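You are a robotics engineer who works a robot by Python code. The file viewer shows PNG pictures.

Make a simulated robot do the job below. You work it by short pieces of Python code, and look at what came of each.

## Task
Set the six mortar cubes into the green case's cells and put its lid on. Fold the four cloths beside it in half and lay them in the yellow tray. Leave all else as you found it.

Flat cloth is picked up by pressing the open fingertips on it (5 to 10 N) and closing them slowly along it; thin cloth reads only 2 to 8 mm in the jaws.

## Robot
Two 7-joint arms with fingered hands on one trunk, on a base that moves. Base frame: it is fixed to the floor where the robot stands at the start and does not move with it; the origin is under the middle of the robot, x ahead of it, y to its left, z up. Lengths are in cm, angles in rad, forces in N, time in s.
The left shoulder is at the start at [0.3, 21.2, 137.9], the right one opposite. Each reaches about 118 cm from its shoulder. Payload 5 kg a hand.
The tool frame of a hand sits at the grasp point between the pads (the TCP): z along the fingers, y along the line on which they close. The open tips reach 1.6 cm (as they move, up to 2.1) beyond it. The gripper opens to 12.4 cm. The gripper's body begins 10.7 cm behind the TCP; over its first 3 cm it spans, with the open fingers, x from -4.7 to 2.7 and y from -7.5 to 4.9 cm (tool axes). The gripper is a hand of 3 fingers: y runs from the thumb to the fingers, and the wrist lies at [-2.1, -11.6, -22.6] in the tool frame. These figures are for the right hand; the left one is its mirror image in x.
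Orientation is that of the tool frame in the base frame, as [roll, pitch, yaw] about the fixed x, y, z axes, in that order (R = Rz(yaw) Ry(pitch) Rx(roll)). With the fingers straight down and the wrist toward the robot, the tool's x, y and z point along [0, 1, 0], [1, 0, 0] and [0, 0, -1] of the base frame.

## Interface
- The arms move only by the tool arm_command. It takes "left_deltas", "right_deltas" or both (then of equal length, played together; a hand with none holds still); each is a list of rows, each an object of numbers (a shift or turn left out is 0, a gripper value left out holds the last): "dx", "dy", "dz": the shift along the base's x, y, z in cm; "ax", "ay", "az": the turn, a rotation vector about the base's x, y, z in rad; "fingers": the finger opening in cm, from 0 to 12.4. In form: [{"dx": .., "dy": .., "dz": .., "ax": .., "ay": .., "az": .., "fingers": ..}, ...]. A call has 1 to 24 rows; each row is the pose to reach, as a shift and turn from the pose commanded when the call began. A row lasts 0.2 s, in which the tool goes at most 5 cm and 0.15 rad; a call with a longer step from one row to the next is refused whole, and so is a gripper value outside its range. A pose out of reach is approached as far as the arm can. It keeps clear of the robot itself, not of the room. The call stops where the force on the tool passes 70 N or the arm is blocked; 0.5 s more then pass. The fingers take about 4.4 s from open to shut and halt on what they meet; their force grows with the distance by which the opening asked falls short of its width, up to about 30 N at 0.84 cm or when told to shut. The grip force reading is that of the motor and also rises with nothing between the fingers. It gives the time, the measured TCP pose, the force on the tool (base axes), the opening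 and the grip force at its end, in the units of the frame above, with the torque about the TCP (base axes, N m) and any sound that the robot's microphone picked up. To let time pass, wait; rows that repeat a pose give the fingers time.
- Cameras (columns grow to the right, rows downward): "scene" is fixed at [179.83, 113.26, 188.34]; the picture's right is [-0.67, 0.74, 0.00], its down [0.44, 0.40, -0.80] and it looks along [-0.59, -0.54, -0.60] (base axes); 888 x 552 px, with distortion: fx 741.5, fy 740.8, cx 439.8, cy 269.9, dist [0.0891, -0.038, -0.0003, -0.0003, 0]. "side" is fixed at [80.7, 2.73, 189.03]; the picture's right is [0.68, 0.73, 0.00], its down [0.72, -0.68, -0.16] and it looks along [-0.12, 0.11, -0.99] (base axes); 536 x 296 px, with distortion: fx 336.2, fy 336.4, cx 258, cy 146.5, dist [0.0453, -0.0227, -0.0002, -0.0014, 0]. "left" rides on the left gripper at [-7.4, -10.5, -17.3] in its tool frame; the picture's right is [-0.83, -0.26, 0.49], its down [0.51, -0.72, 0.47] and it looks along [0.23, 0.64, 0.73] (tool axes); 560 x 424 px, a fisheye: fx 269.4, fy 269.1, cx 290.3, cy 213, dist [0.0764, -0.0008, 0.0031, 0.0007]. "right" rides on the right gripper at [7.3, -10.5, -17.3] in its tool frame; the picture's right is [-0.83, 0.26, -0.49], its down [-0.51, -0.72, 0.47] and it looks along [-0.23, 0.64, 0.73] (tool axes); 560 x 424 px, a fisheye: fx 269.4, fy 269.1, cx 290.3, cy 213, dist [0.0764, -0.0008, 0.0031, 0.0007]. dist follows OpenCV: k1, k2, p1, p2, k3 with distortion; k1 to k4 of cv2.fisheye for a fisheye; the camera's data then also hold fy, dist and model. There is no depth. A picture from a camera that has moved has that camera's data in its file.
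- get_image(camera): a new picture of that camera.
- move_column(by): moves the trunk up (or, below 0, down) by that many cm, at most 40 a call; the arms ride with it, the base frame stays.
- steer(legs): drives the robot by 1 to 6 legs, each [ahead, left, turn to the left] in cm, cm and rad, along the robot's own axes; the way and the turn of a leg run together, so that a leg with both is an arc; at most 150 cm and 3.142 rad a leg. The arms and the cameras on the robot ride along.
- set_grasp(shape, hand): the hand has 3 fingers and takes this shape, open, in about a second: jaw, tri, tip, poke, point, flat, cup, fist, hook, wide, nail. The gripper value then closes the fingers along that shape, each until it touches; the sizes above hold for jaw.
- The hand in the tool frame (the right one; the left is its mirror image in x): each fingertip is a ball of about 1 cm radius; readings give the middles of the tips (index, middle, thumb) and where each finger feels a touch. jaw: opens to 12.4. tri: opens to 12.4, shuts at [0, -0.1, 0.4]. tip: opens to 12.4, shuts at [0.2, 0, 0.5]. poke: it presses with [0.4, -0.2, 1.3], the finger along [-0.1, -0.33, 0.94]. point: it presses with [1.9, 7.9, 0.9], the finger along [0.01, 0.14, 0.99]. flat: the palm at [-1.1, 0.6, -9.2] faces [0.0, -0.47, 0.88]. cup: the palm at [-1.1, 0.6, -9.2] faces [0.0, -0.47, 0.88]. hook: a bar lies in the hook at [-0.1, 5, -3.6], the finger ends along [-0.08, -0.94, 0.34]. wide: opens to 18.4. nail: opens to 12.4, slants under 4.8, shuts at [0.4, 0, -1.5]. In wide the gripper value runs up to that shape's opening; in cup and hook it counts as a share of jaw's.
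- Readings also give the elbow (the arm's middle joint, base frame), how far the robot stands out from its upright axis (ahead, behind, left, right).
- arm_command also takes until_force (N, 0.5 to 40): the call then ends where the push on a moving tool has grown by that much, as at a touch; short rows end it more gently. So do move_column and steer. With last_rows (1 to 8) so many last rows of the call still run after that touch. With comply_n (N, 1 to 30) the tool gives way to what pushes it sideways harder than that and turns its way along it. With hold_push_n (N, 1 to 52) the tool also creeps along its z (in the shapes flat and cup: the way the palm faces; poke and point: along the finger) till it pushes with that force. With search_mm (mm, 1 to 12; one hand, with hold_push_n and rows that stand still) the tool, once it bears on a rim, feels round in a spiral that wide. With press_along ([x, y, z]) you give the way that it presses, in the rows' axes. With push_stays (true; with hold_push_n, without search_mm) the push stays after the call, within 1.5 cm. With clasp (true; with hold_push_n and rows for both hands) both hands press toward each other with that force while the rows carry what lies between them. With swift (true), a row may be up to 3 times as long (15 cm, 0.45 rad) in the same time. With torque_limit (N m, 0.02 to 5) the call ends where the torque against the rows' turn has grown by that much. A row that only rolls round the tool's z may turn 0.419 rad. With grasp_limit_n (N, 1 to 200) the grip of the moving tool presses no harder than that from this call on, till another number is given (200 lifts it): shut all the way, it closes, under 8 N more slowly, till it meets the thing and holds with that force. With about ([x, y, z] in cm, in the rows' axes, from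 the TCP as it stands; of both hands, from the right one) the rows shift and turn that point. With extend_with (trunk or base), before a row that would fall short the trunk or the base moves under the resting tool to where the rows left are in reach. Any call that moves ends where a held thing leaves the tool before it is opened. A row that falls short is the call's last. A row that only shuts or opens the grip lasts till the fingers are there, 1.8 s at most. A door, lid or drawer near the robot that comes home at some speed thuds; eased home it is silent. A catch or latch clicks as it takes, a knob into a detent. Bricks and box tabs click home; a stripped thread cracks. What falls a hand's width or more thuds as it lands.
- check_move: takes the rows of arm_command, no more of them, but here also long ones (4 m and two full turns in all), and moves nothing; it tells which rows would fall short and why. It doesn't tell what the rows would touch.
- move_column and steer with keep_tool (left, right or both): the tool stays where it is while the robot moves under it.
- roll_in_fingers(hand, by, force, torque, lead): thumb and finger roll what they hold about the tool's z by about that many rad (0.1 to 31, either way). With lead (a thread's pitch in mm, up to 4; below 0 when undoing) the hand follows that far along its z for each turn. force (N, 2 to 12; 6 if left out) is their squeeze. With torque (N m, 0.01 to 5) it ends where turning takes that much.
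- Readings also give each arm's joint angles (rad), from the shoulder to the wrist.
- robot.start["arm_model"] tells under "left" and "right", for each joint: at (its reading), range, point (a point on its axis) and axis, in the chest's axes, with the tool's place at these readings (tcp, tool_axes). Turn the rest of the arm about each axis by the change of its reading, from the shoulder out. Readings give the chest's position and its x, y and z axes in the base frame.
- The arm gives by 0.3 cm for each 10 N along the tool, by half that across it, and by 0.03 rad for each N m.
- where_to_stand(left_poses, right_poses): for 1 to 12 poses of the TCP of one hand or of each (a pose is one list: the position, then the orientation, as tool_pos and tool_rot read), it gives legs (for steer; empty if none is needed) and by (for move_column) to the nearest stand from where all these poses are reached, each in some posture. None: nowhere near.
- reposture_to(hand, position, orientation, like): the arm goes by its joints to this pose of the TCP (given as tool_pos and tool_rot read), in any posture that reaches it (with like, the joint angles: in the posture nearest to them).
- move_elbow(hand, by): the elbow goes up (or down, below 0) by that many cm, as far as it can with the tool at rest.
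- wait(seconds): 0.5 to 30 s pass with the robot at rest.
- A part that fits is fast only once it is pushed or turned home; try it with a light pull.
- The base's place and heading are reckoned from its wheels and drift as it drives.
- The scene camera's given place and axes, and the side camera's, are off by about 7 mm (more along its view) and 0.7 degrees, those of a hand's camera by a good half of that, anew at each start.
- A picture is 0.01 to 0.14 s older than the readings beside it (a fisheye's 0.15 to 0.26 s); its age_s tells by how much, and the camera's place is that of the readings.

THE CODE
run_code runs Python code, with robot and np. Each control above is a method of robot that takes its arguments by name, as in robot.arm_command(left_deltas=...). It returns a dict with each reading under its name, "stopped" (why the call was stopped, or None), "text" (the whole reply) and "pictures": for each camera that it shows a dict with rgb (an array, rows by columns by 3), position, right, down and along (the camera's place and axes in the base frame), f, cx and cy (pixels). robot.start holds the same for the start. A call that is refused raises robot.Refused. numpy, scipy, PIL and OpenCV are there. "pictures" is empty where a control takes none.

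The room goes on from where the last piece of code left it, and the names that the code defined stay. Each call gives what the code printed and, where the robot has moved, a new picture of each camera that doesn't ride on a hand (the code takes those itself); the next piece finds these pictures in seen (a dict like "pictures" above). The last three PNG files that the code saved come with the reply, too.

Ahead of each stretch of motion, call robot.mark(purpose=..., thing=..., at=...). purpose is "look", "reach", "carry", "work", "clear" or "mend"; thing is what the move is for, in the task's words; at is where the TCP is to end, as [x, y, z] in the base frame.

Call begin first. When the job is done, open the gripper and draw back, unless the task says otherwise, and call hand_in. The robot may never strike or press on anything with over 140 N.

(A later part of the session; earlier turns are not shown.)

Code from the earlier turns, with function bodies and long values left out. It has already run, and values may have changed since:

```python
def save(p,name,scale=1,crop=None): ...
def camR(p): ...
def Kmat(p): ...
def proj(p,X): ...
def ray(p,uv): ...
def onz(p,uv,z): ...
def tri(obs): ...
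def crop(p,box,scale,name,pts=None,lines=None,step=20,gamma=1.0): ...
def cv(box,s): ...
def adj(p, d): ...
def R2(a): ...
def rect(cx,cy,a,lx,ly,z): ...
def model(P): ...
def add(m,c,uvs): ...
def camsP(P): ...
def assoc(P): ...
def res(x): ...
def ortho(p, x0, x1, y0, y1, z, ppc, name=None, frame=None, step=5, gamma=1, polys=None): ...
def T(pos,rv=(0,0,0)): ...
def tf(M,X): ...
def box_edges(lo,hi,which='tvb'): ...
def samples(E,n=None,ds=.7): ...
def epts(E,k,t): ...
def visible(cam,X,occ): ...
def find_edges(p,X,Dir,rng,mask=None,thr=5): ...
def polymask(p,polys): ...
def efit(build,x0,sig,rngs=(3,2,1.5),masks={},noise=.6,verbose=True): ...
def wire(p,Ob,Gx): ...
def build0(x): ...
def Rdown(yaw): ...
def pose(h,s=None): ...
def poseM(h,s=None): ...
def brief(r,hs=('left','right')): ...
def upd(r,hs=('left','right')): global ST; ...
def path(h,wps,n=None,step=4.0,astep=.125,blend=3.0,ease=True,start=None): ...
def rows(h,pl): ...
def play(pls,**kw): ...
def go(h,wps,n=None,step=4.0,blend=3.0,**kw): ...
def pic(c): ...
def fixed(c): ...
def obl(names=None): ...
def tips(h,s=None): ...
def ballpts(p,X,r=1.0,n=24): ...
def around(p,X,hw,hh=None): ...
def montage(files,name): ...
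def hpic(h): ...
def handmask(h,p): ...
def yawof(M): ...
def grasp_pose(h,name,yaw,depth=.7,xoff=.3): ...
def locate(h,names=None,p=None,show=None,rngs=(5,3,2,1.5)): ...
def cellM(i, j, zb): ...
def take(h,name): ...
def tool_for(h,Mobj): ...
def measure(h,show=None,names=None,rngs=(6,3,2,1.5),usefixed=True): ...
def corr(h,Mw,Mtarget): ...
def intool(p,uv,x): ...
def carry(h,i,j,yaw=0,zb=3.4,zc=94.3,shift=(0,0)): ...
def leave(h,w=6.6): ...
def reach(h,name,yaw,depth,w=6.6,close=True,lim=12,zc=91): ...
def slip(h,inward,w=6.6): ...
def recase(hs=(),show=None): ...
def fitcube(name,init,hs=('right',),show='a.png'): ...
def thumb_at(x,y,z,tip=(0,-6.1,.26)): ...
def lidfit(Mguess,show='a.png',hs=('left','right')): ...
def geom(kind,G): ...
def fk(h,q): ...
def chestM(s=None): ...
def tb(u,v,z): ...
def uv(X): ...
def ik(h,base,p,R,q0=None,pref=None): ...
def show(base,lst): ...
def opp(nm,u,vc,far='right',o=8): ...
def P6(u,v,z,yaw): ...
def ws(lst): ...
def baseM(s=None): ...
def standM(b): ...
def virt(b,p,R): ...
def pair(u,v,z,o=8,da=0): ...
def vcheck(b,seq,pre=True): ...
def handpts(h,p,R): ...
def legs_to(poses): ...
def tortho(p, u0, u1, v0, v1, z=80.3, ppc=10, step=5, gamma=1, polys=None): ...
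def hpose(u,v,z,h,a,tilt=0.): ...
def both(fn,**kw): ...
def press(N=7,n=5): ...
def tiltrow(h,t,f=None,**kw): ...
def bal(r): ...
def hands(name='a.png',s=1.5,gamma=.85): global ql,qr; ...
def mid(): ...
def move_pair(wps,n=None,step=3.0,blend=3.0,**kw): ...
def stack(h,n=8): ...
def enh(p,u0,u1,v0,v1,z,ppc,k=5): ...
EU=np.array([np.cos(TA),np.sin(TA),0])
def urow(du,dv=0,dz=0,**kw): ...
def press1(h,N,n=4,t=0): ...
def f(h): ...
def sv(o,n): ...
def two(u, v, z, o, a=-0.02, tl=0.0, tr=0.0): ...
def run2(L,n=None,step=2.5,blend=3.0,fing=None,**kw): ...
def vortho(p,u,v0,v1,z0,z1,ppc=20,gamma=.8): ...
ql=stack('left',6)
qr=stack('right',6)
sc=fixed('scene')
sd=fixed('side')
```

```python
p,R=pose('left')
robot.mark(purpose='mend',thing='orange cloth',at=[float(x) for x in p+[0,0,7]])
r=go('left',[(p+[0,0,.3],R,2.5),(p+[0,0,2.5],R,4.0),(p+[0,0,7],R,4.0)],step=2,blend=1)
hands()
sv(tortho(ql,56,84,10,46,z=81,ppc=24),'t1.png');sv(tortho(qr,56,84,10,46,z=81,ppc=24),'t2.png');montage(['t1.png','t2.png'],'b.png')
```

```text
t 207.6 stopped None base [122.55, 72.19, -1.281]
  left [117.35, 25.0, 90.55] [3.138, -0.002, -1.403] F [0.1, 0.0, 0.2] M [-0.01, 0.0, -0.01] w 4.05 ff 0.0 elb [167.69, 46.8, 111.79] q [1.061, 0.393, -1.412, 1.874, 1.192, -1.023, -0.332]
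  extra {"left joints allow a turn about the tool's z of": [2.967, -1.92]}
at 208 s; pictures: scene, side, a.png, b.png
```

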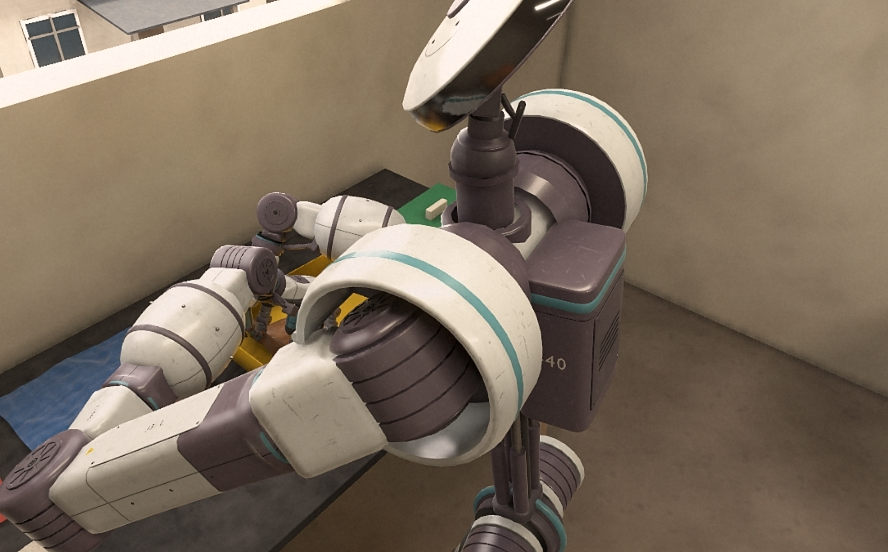

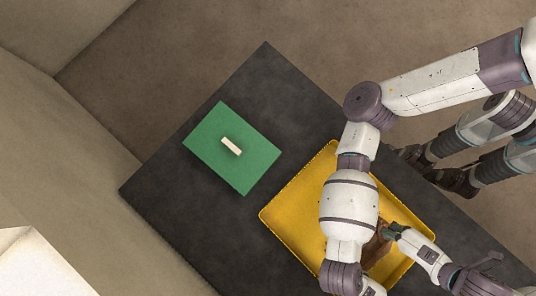

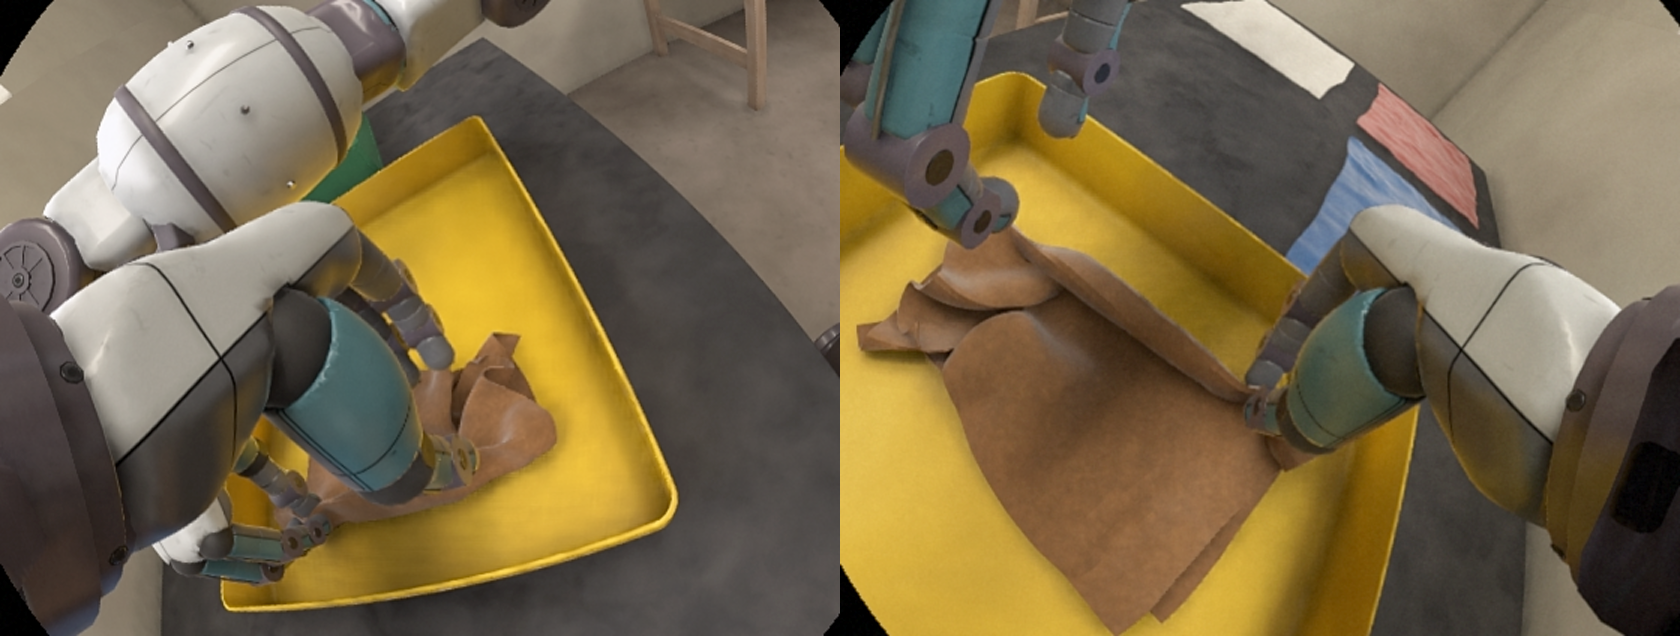

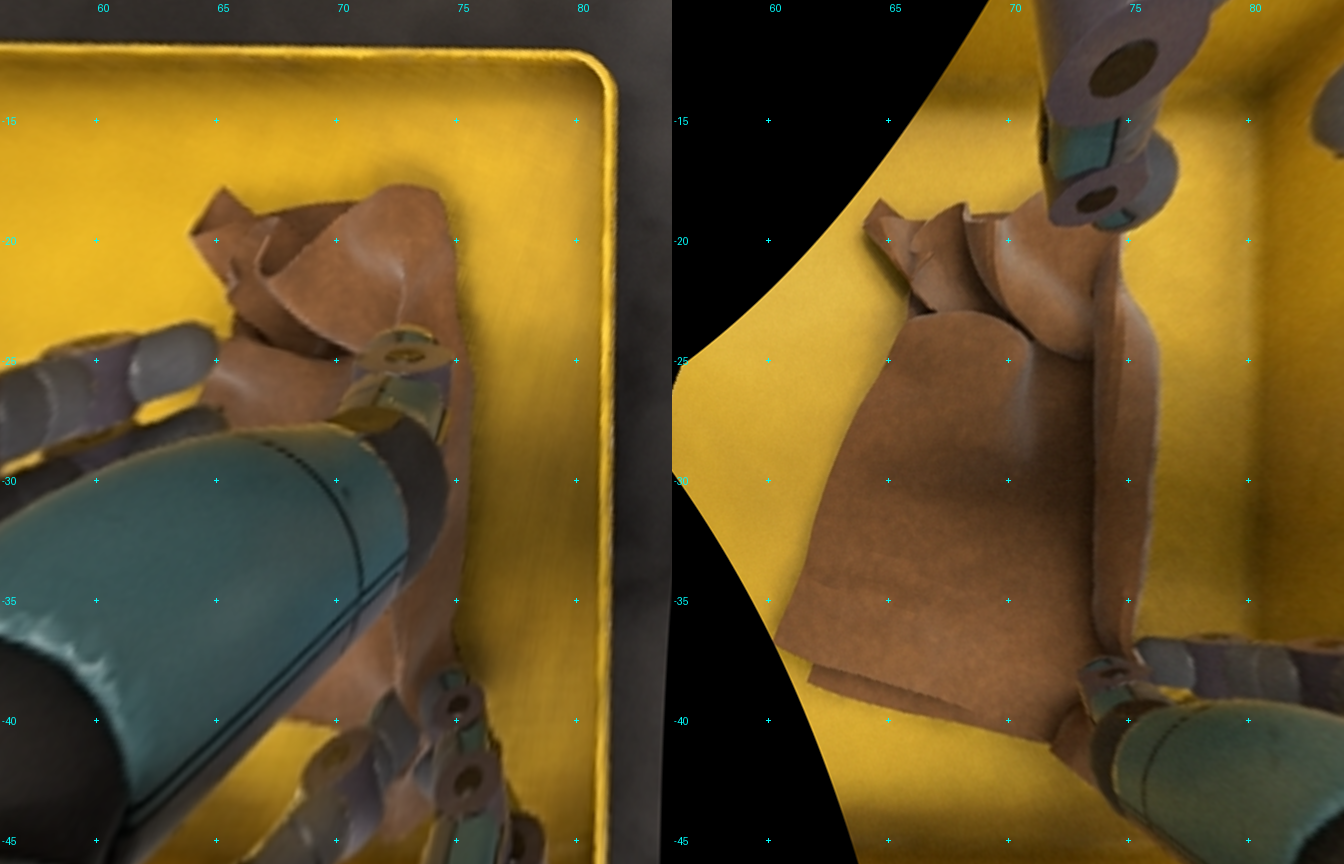

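```python
ql=stack('left',8);qr=stack('right',8)
ql['rgb']=ql['rgb'].astype(np.uint8);qr['rgb']=qr['rgb'].astype(np.uint8)
crop(ql,(270,205,390,325),8,'a.png',step=10,gamma=.75)
crop(qr,(0,140,170,280),7,'b.png',step=10,gamma=.65)
print(uv(ql['position']),uv(qr['position']))
```

```text
[[ 82.31  13.94 107.56]] [[ 62.55  32.03 101.38]]
at 208 s; pictures: a.png, b.png
```

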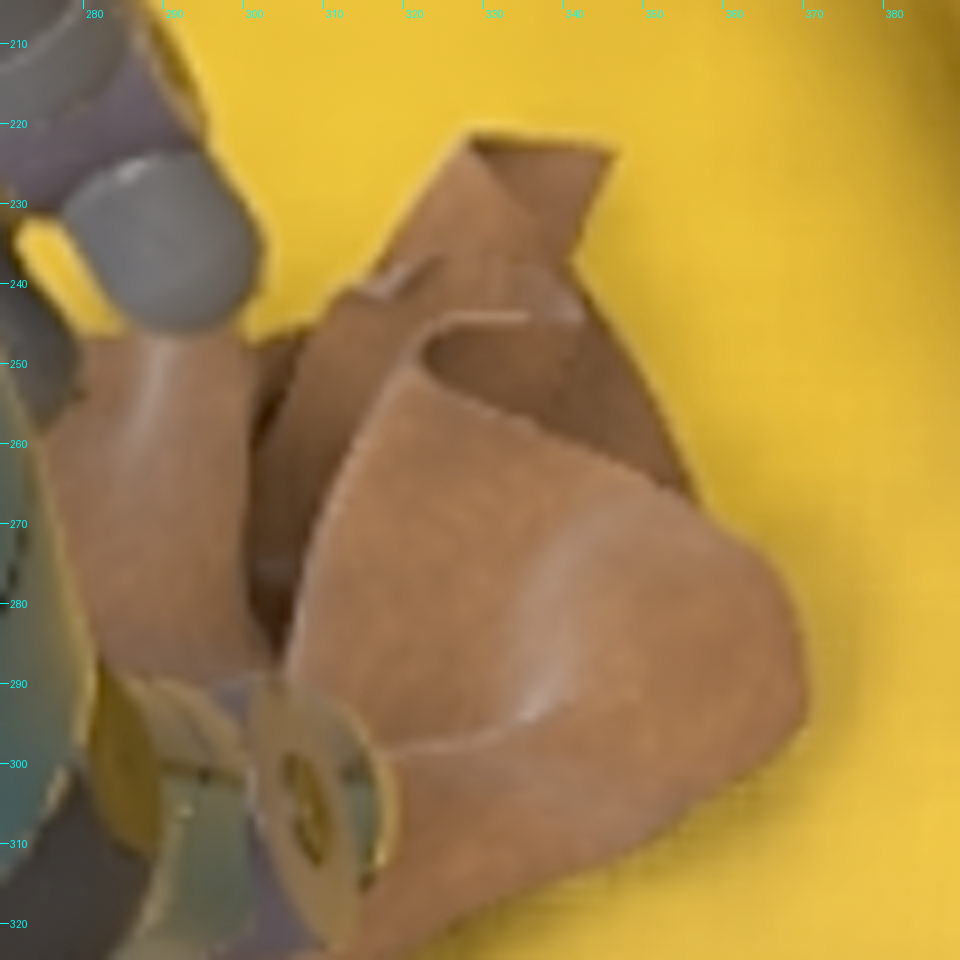

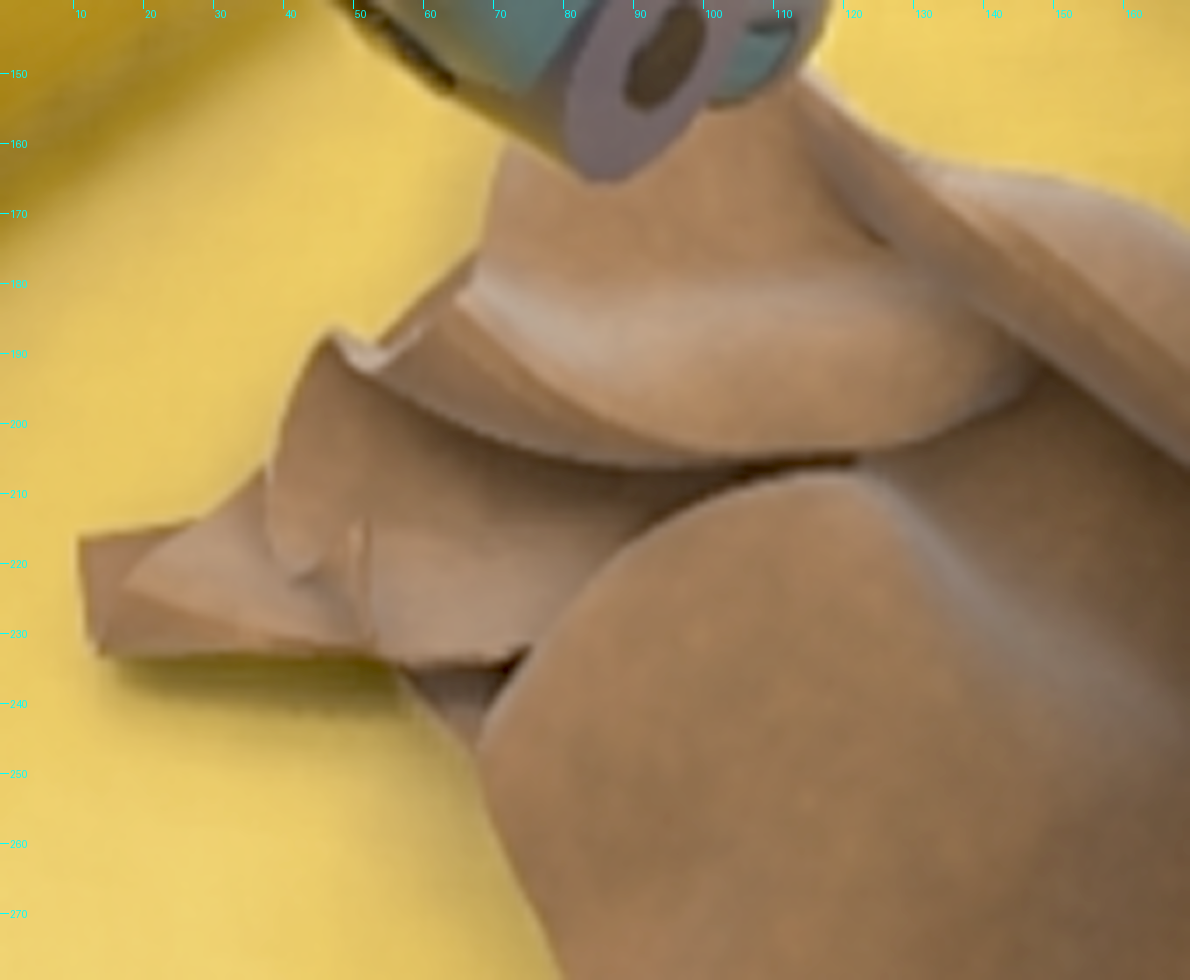

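```python
for nm,a,b in [('tipA',(346.5,223.5),(10.5,216.5)),('tipB',(328,221.5),(14,233)),('tangle',(324,237),(42,222)),('tangle2',(316,241),(52,232)),('peak',(340,244),(47,187)),('loop',(322,249),(64,183)),('valley',(305,290),(148,190)),('mainedge',(301,247.5),(68,247)),('hump',(301,283),(120,208))]:
    X,e=tri([(ql,np.array(a,float)),(qr,np.array(b,float))]);print(nm,uv(X)[0].round(1),e)
```

```text
tipA [64.8 17.8 80.3] [array([ 0.2, -0.6]), array([1. , 0.1])]
tipB [64.  19.7 81.2] [array([ 0.2, -0.6]), array([1.1, 0. ])]
tangle [65.9 20.7 81.4] [array([ 0.1, -0.2]), array([0.4, 0. ])]
tangle2 [65.9 21.8 81.3] [array([ 0.1, -0.3]), array([0.5, 0. ])]
peak [68.  19.1 82. ] [array([ 0., -0.]), array([0.1, 0. ])]
loop [68.5 20.8 83.6] [array([-0.1,  0.2]), array([-0.3, -0. ])]
valley [72.2 24.8 82.6] [array([-4.5,  6.3]), array([-10.6,  -0.3])]
mainedge [65.8 23.7 81.5] [array([ 0.5, -1.1]), array([ 2.1, -0.1])]
hump [70.4 24.6 81.9] [array([ 0.2, -0.4]), array([ 0.6, -0. ])]
at 208 s; pictures: none, as the robot has not moved
```

```python
P,R=hpose(63.5,20.1,82.9,'left',0,-.05)
robot.mark(purpose='mend',thing='orange cloth',at=[float(x) for x in tb(57.8,17,82.3)])
r=go('left',[(tb(64,20.3,88),R),(P,R)],step=2.5,blend=2)
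r=press1('left',5,4)
if not r['stopped']:
    n=8
    r=robot.arm_command(left_deltas=[urow(-5.7*k/n,-3.1*k/n) for k in range(1,n+1)],hold_push_n=5);upd(r);bal(r)
hands()
sv(tortho(ql,50,84,10,46,z=81,ppc=22),'t1.png');sv(tortho(qr,50,84,10,46,z=81,ppc=22),'t2.png');montage(['t1.png','t2.png'],'b.png')
```

```text
t 209.8 stopped None base [122.55, 72.19, -1.281]
  left [108.11, 26.16, 82.91] [3.096, -0.001, -1.506] F [0.2, 0.0, 0.2] M [0.0, 0.01, 0.0] w 4.05 ff 0.1 elb [159.89, 45.52, 107.39] q [0.977, 0.225, -1.489, 1.693, 1.162, -0.925, -0.456]
  extra {"left joints allow a turn about the tool's z of": [1.047, -1.92]}
t 211.1 stopped None base [122.55, 72.19, -1.281]
  left [108.11, 26.17, 82.41] [3.098, -0.002, -1.506] F [0.8, -0.1, 5.6] M [-0.01, -0.18, 0.0] w 4.03 ff 0.1 elb [159.79, 45.6, 107.31] q [0.974, 0.223, -1.492, 1.684, 1.159, -0.923, -0.461]
  extra {'left_mean force': [0.2, -0.09, 2.32], 'right_mean force': [0.39, -0.16, -0.69], "left joints allow a turn about the tool's z of": [1.047, -1.92]}
left tips [[-0.96, 3.0, 0.47], [1.61, 2.96, 0.38], [0.08, -3.06, 0.26]] F [ 0.16 -0.55 -5.63] M [0.18 0.02 0.  ] centre of push y -3.2
right tips [[0.76, 0.86, 0.41], [-1.46, 0.39, 0.38], [0.03, -0.99, 0.26]] F [-0.18  0.47  0.7 ] M [ 0.    0.03 -0.04] centre of push y -1.0
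t 213.2 stopped None base [122.55, 72.19, -1.281]
  left [102.25, 28.89, 82.43] [3.101, -0.003, -1.508] F [1.4, -1.5, 5.7] M [0.01, -0.29, -0.08] w 3.84 ff 0.1 elb [155.51, 44.99, 105.81] q [0.944, 0.134, -1.517, 1.682, 1.054, -0.941, -0.353]
  right [119.97, 9.12, 83.27] [3.138, 0.003, 1.733] F [-0.2, 1.0, -0.8] M [0.03, 0.01, 0.03] w 0.0 ff 20.5 elb [84.2, 41.69, 100.59] q [0.487, 0.553, -0.384, 1.604, 1.216, -1.438, -1.079]
  extra {"left joints allow a turn about the tool's z of": [0.524, -1.571]}
left tips [[-0.96, 3.0, 0.47], [1.61, 2.96, 0.38], [0.04, -3.3, 0.45]] F [ 1.6  -1.07 -5.74] M [0.29 0.   0.08] centre of push y -5.0
right tips [[0.76, 0.86, 0.41], [-1.46, 0.39, 0.38], [0.03, -0.99, 0.26]] F [ 1.02 -0.04  0.8 ] M [ 0.    0.03 -0.03] centre of push y -1.0
at 213 s; pictures: scene, side, a.png, b.png
```

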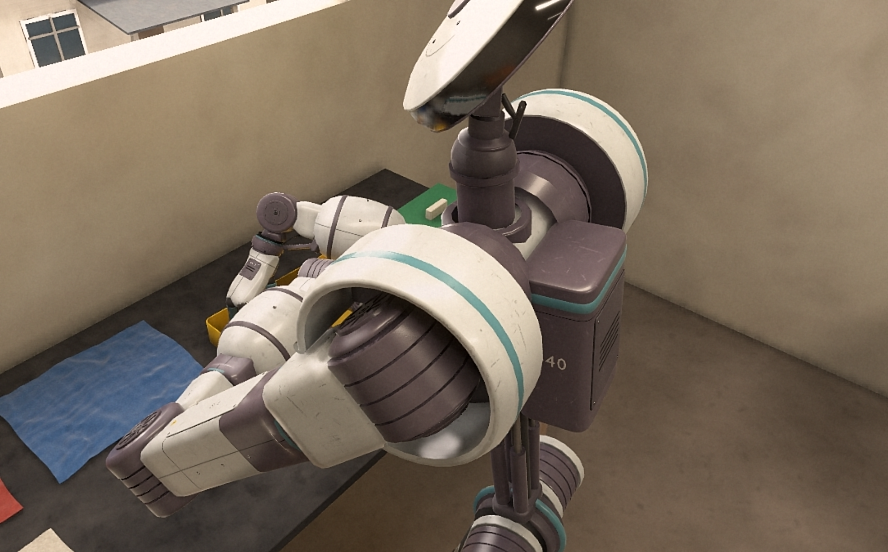

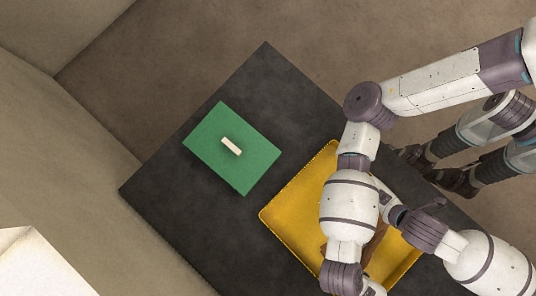

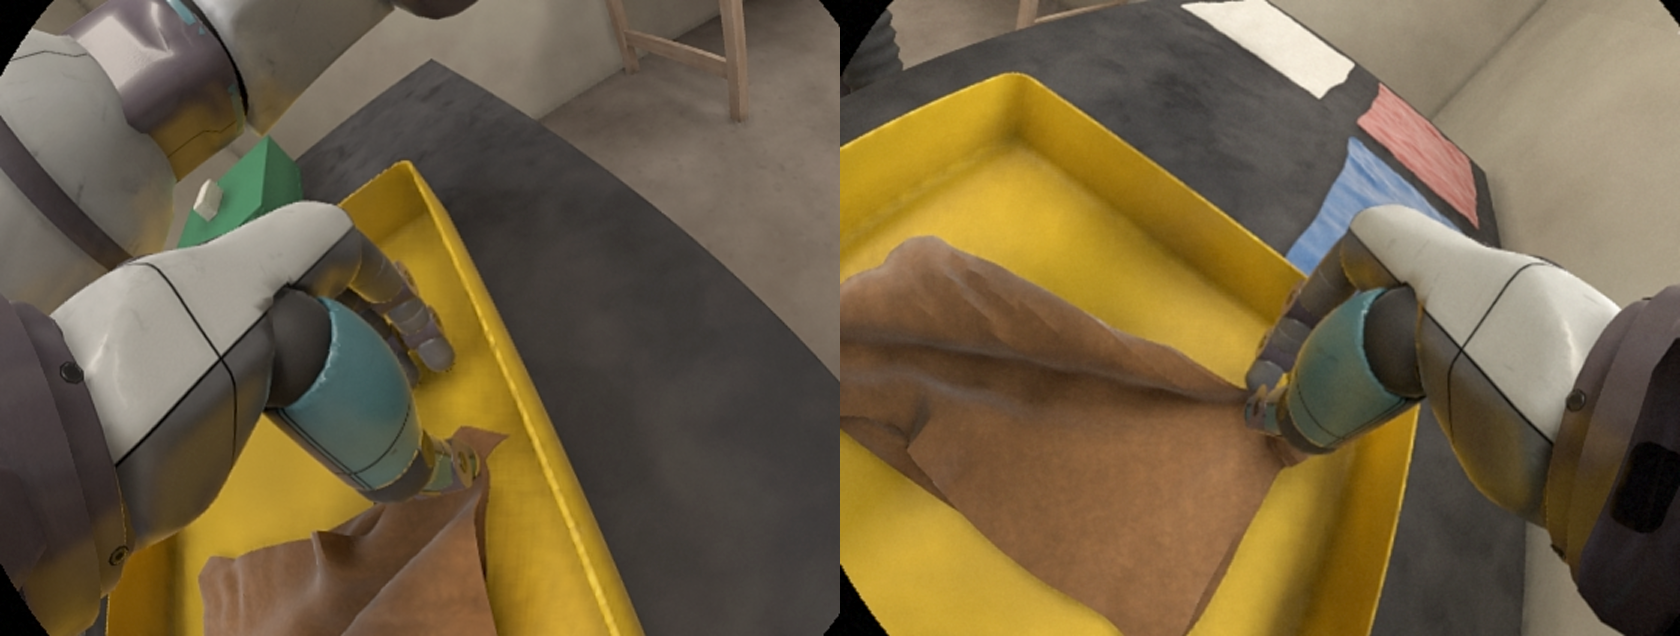

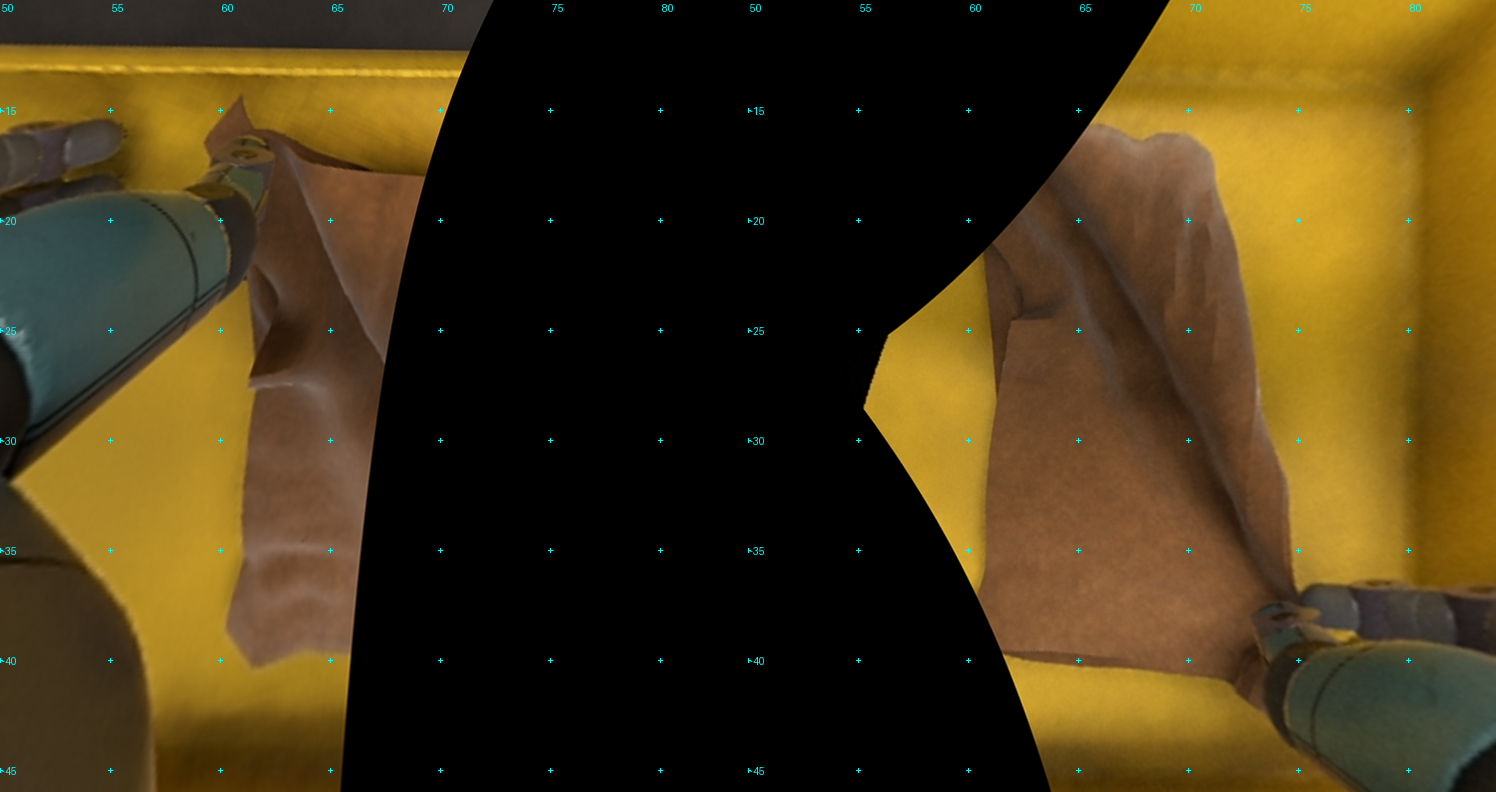

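```python
p,R=pose('right')
e=tb(73,36,93)
robot.mark(purpose='mend',thing='orange cloth',at=[float(x) for x in e])
r=go('right',[(p+[0,0,-.2],R,2.4),(p+1.0*EU+[0,0,1.2],R,2.6),(p+1.8*EU+[0,0,4],R,3.0),(e,hpose(73,36,93,'right',0)[1],4.0)],step=2,blend=1)
hands()
sv(tortho(ql,50,84,10,46,z=81,ppc=22),'t1.png');sv(tortho(qr,50,84,10,46,z=81,ppc=22),'t2.png');montage(['t1.png','t2.png'],'b.png')
```

```text
t 217.4 stopped None base [122.55, 72.19, -1.281]
  right [118.6, 10.98, 93.01] [3.136, 0.0, 1.641] F [0.7, -0.1, -0.9] M [0.03, 0.03, 0.04] w 4.03 ff 0.1 elb [81.49, 41.6, 102.08] q [0.482, 0.614, -0.305, 1.813, 1.237, -1.52, -0.848]
  extra {"right joints allow a turn about the tool's z of": [1.222, -2.618]}
at 217 s; pictures: scene, side, a.png, b.png
```

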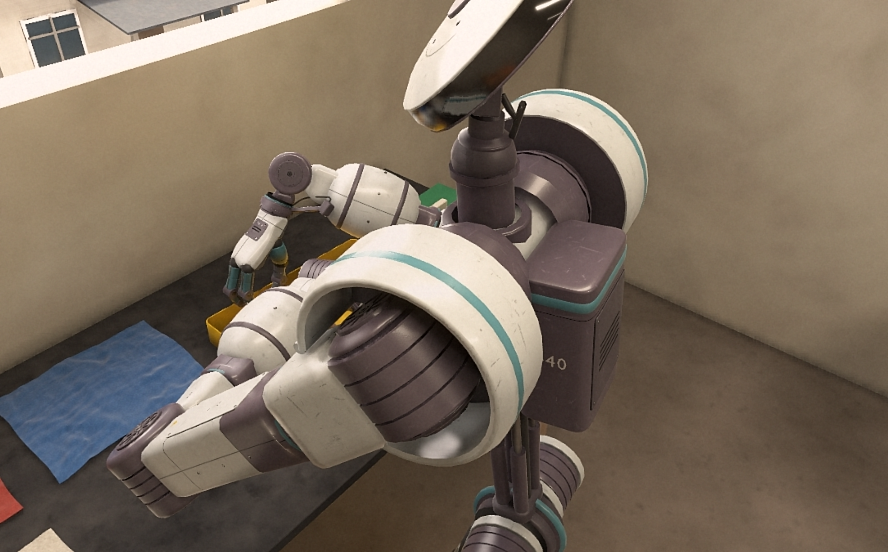

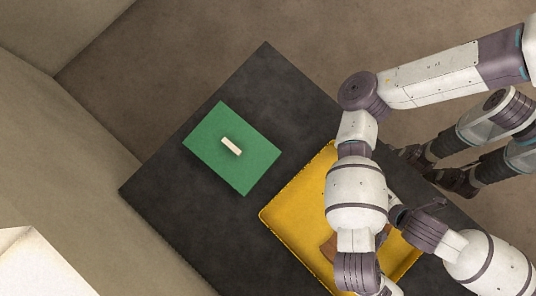

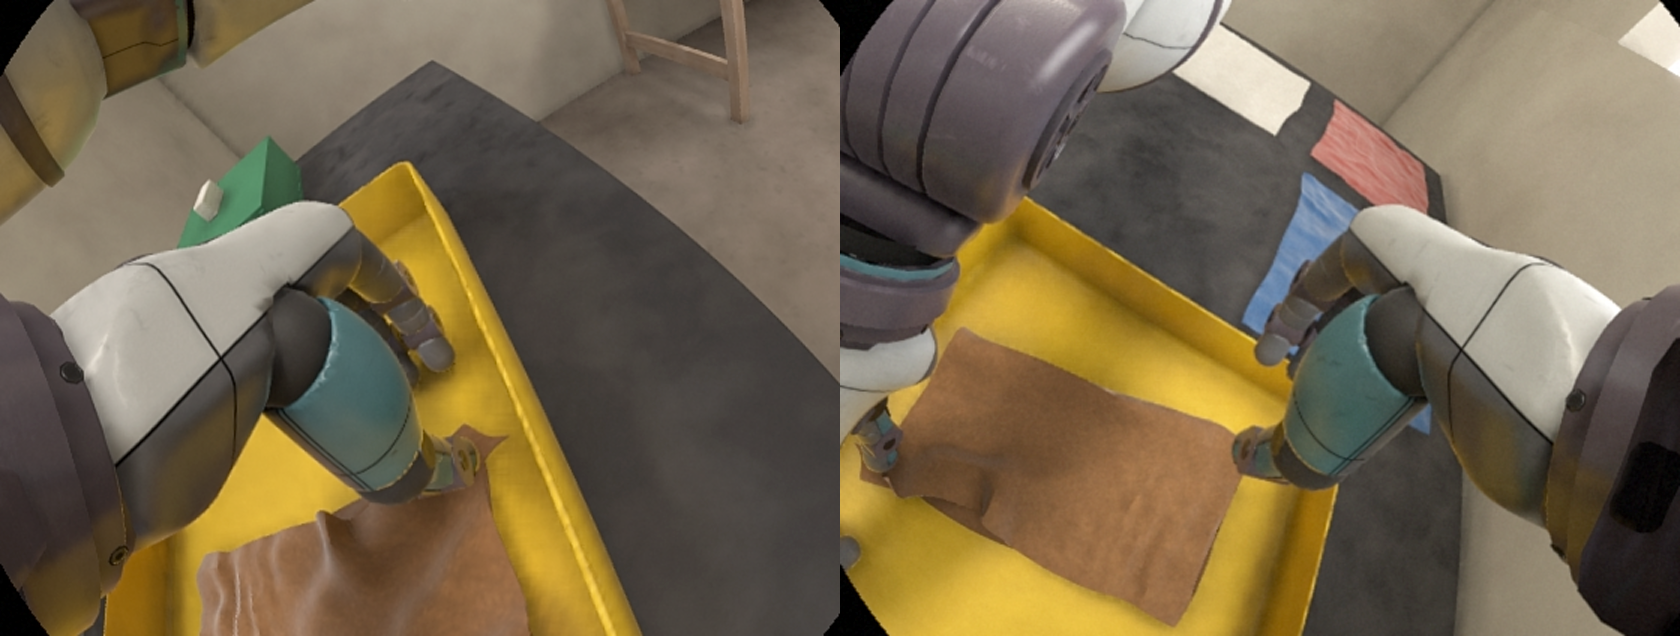

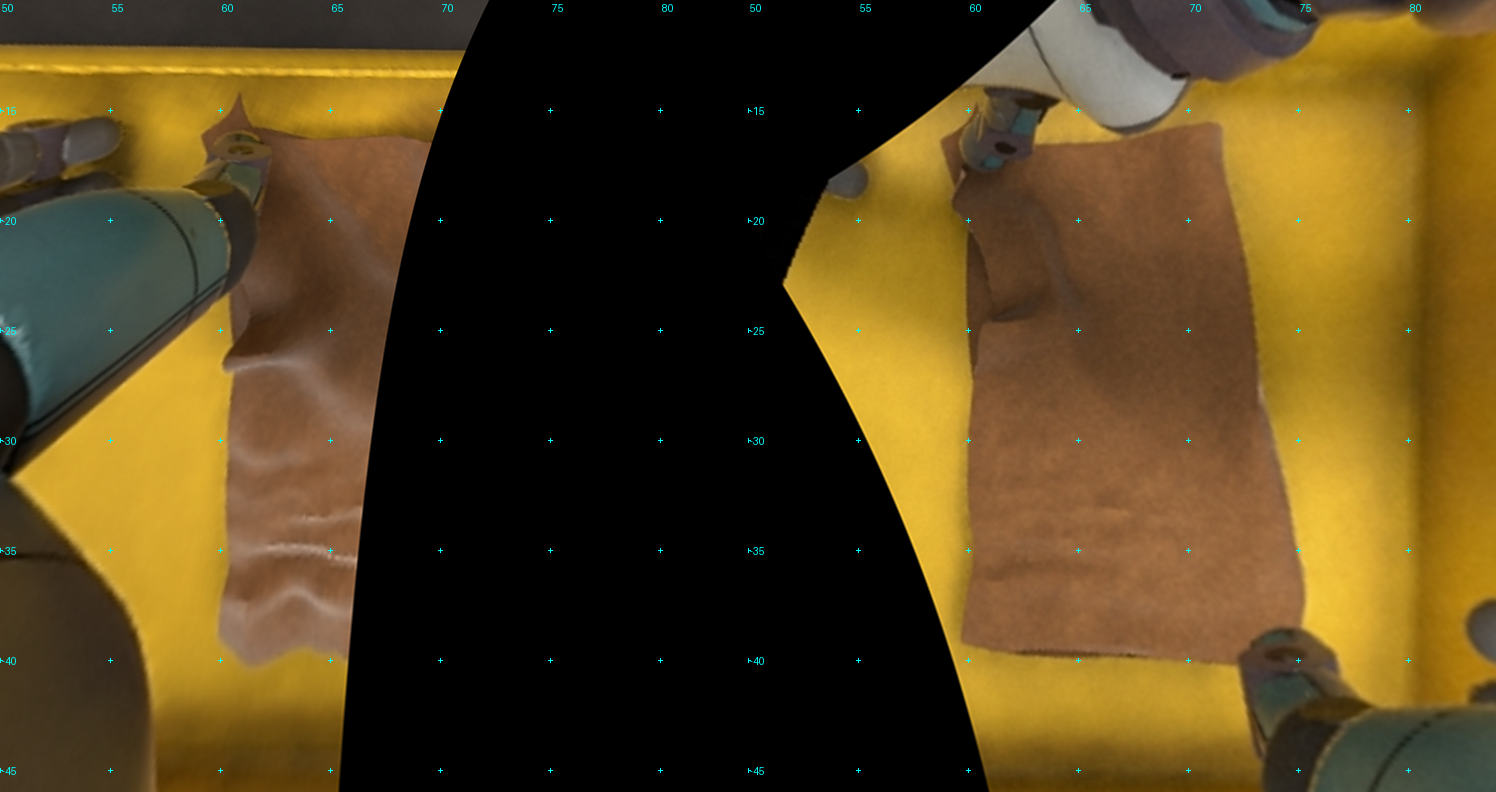

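```python
sc=stack('scene',4);sc['rgb']=sc['rgb'].astype(np.uint8)
sv(tortho(sc,78,128,28,70,z=80.3,ppc=20),'a.png')
for o in (10.3,):
    G0=two(101.8,48.7,92,o,0.0);G1=two(101.8,48.7,81.6,o,0.0);G2=two(101.8,48.7,106.5,o,0.);G3=two(64,29,106.5,o,-.02);G4=two(47.2,29,83,o,-.02)
    r=robot.check_move(**{h+'_deltas':rows(h,[(g[h][0],g[h][1],None) for g in (G0,G1,G2,G3,G4)]) for h in('left','right')});print(r['text'])
```

```text
right hand would fall short: row 2 (row 2: the arm is stretched; short by 1.2 cm and 0.0 rad; another posture of the arm reaches the last pose; with extend_with the robot looks for a place from which the rows are in reach)
left fingertips at the last pose, as now bent (base frame): [[88.9, 27.3, 82.8], [89.1, 24.8, 82.9], [95.0, 26.7, 83.0]]
right fingertips at the last pose, as now bent (base frame): [[95.7, 6.9, 82.5], [95.9, 4.5, 82.5], [89.7, 5.8, 82.7]]
at 217 s; pictures: scene, side, a.png
```

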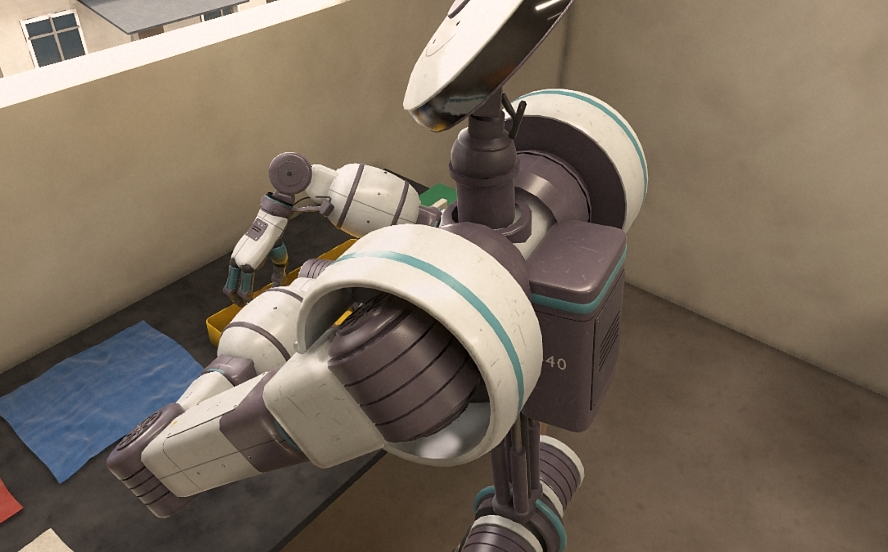

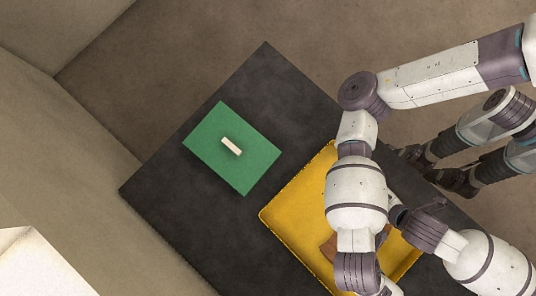

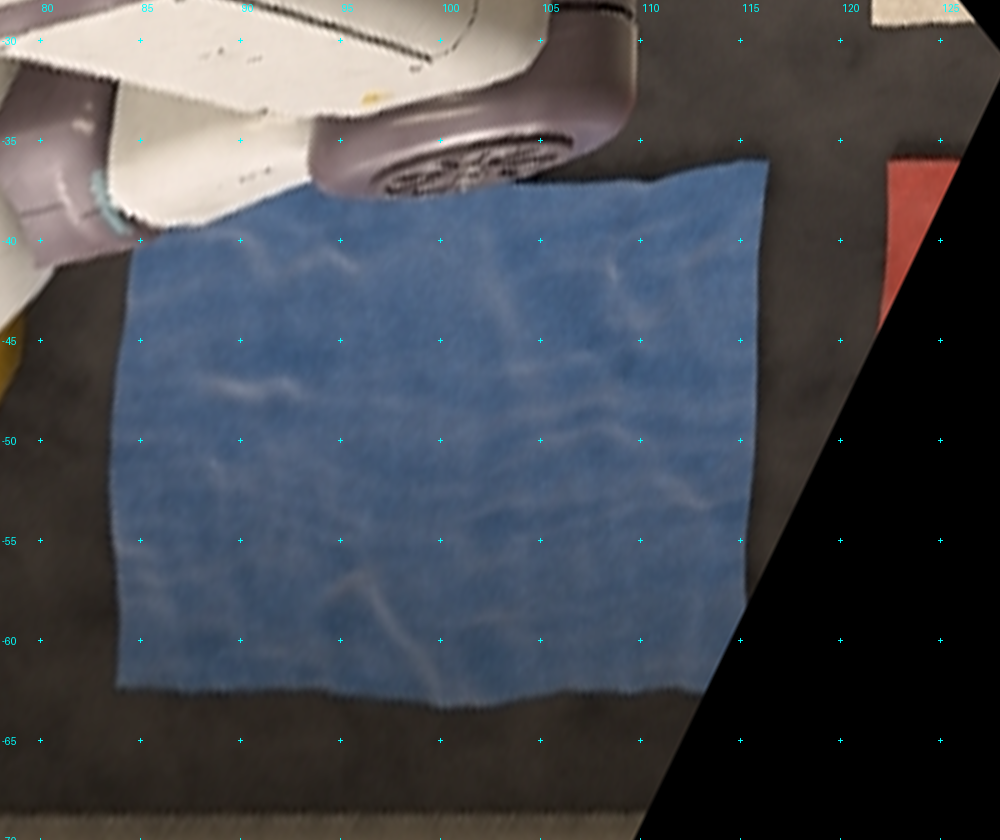

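```python
G=two(101.6,47.9,90,9.5,0.0,.008,.002)
robot.mark(purpose='reach',thing='blue cloth',at=[float(x) for x in G['left'][0]])
pl,Rl=pose('left');pr,Rr=pose('right')
WL=[(pl+[0,0,4.5],Rl,4.0),(tb(64,20,93),None,4.5),(tb(88,32,94),G['left'][1],5.6),(G['left'][0],G['left'][1],6.0)]
WR=[(pr+[0,0,1],Rr,4.1),(tb(79,41,95),None,4.6),(tb(95,53,94),G['right'][1],5.6),(G['right'][0],G['right'][1],6.0)]
n=len(path('left',WL,step=4))
r=play({'left':path('left',WL,n=n),'right':path('right',WR,n=n)})
hands()
sv(tortho(ql,78,124,28,68,z=80.3,ppc=18),'t1.png');sv(tortho(qr,78,124,28,68,z=80.3,ppc=18),'t2.png');montage(['t1.png','t2.png'],'b.png')
sd=stack('side',4);sd['rgb']=sd['rgb'].astype(np.uint8);sv(tortho(sd,35,90,5,52,z=81,ppc=18,gamma=.8),'c.png')
```

```text
t 221.7 stopped None base [122.55, 72.19, -1.281]
  left [147.3, 10.37, 90.3] [-3.136, 0.002, -1.508] F [0.8, -0.4, 0.0] M [0.06, 0.12, -0.03] w 5.81 ff 0.0 elb [175.2, 49.9, 117.02] q [1.133, 0.572, -1.223, 1.384, 1.703, -1.225, -1.176]
  right [148.53, -8.59, 89.99] [-3.132, -0.002, 1.63] F [0.4, 0.0, -0.4] M [0.01, 0.03, 0.03] w 5.82 ff 0.0 elb [113.59, 25.88, 114.29] q [1.105, 0.051, -0.564, 0.705, 1.049, -1.288, -1.096]
  extra {"left joints allow a turn about the tool's z of": [1.92, -2.618], "right joints allow a turn about the tool's z of": [1.92, -0.175]}
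at 222 s; pictures: scene, side, a.png, b.png, c.png
```

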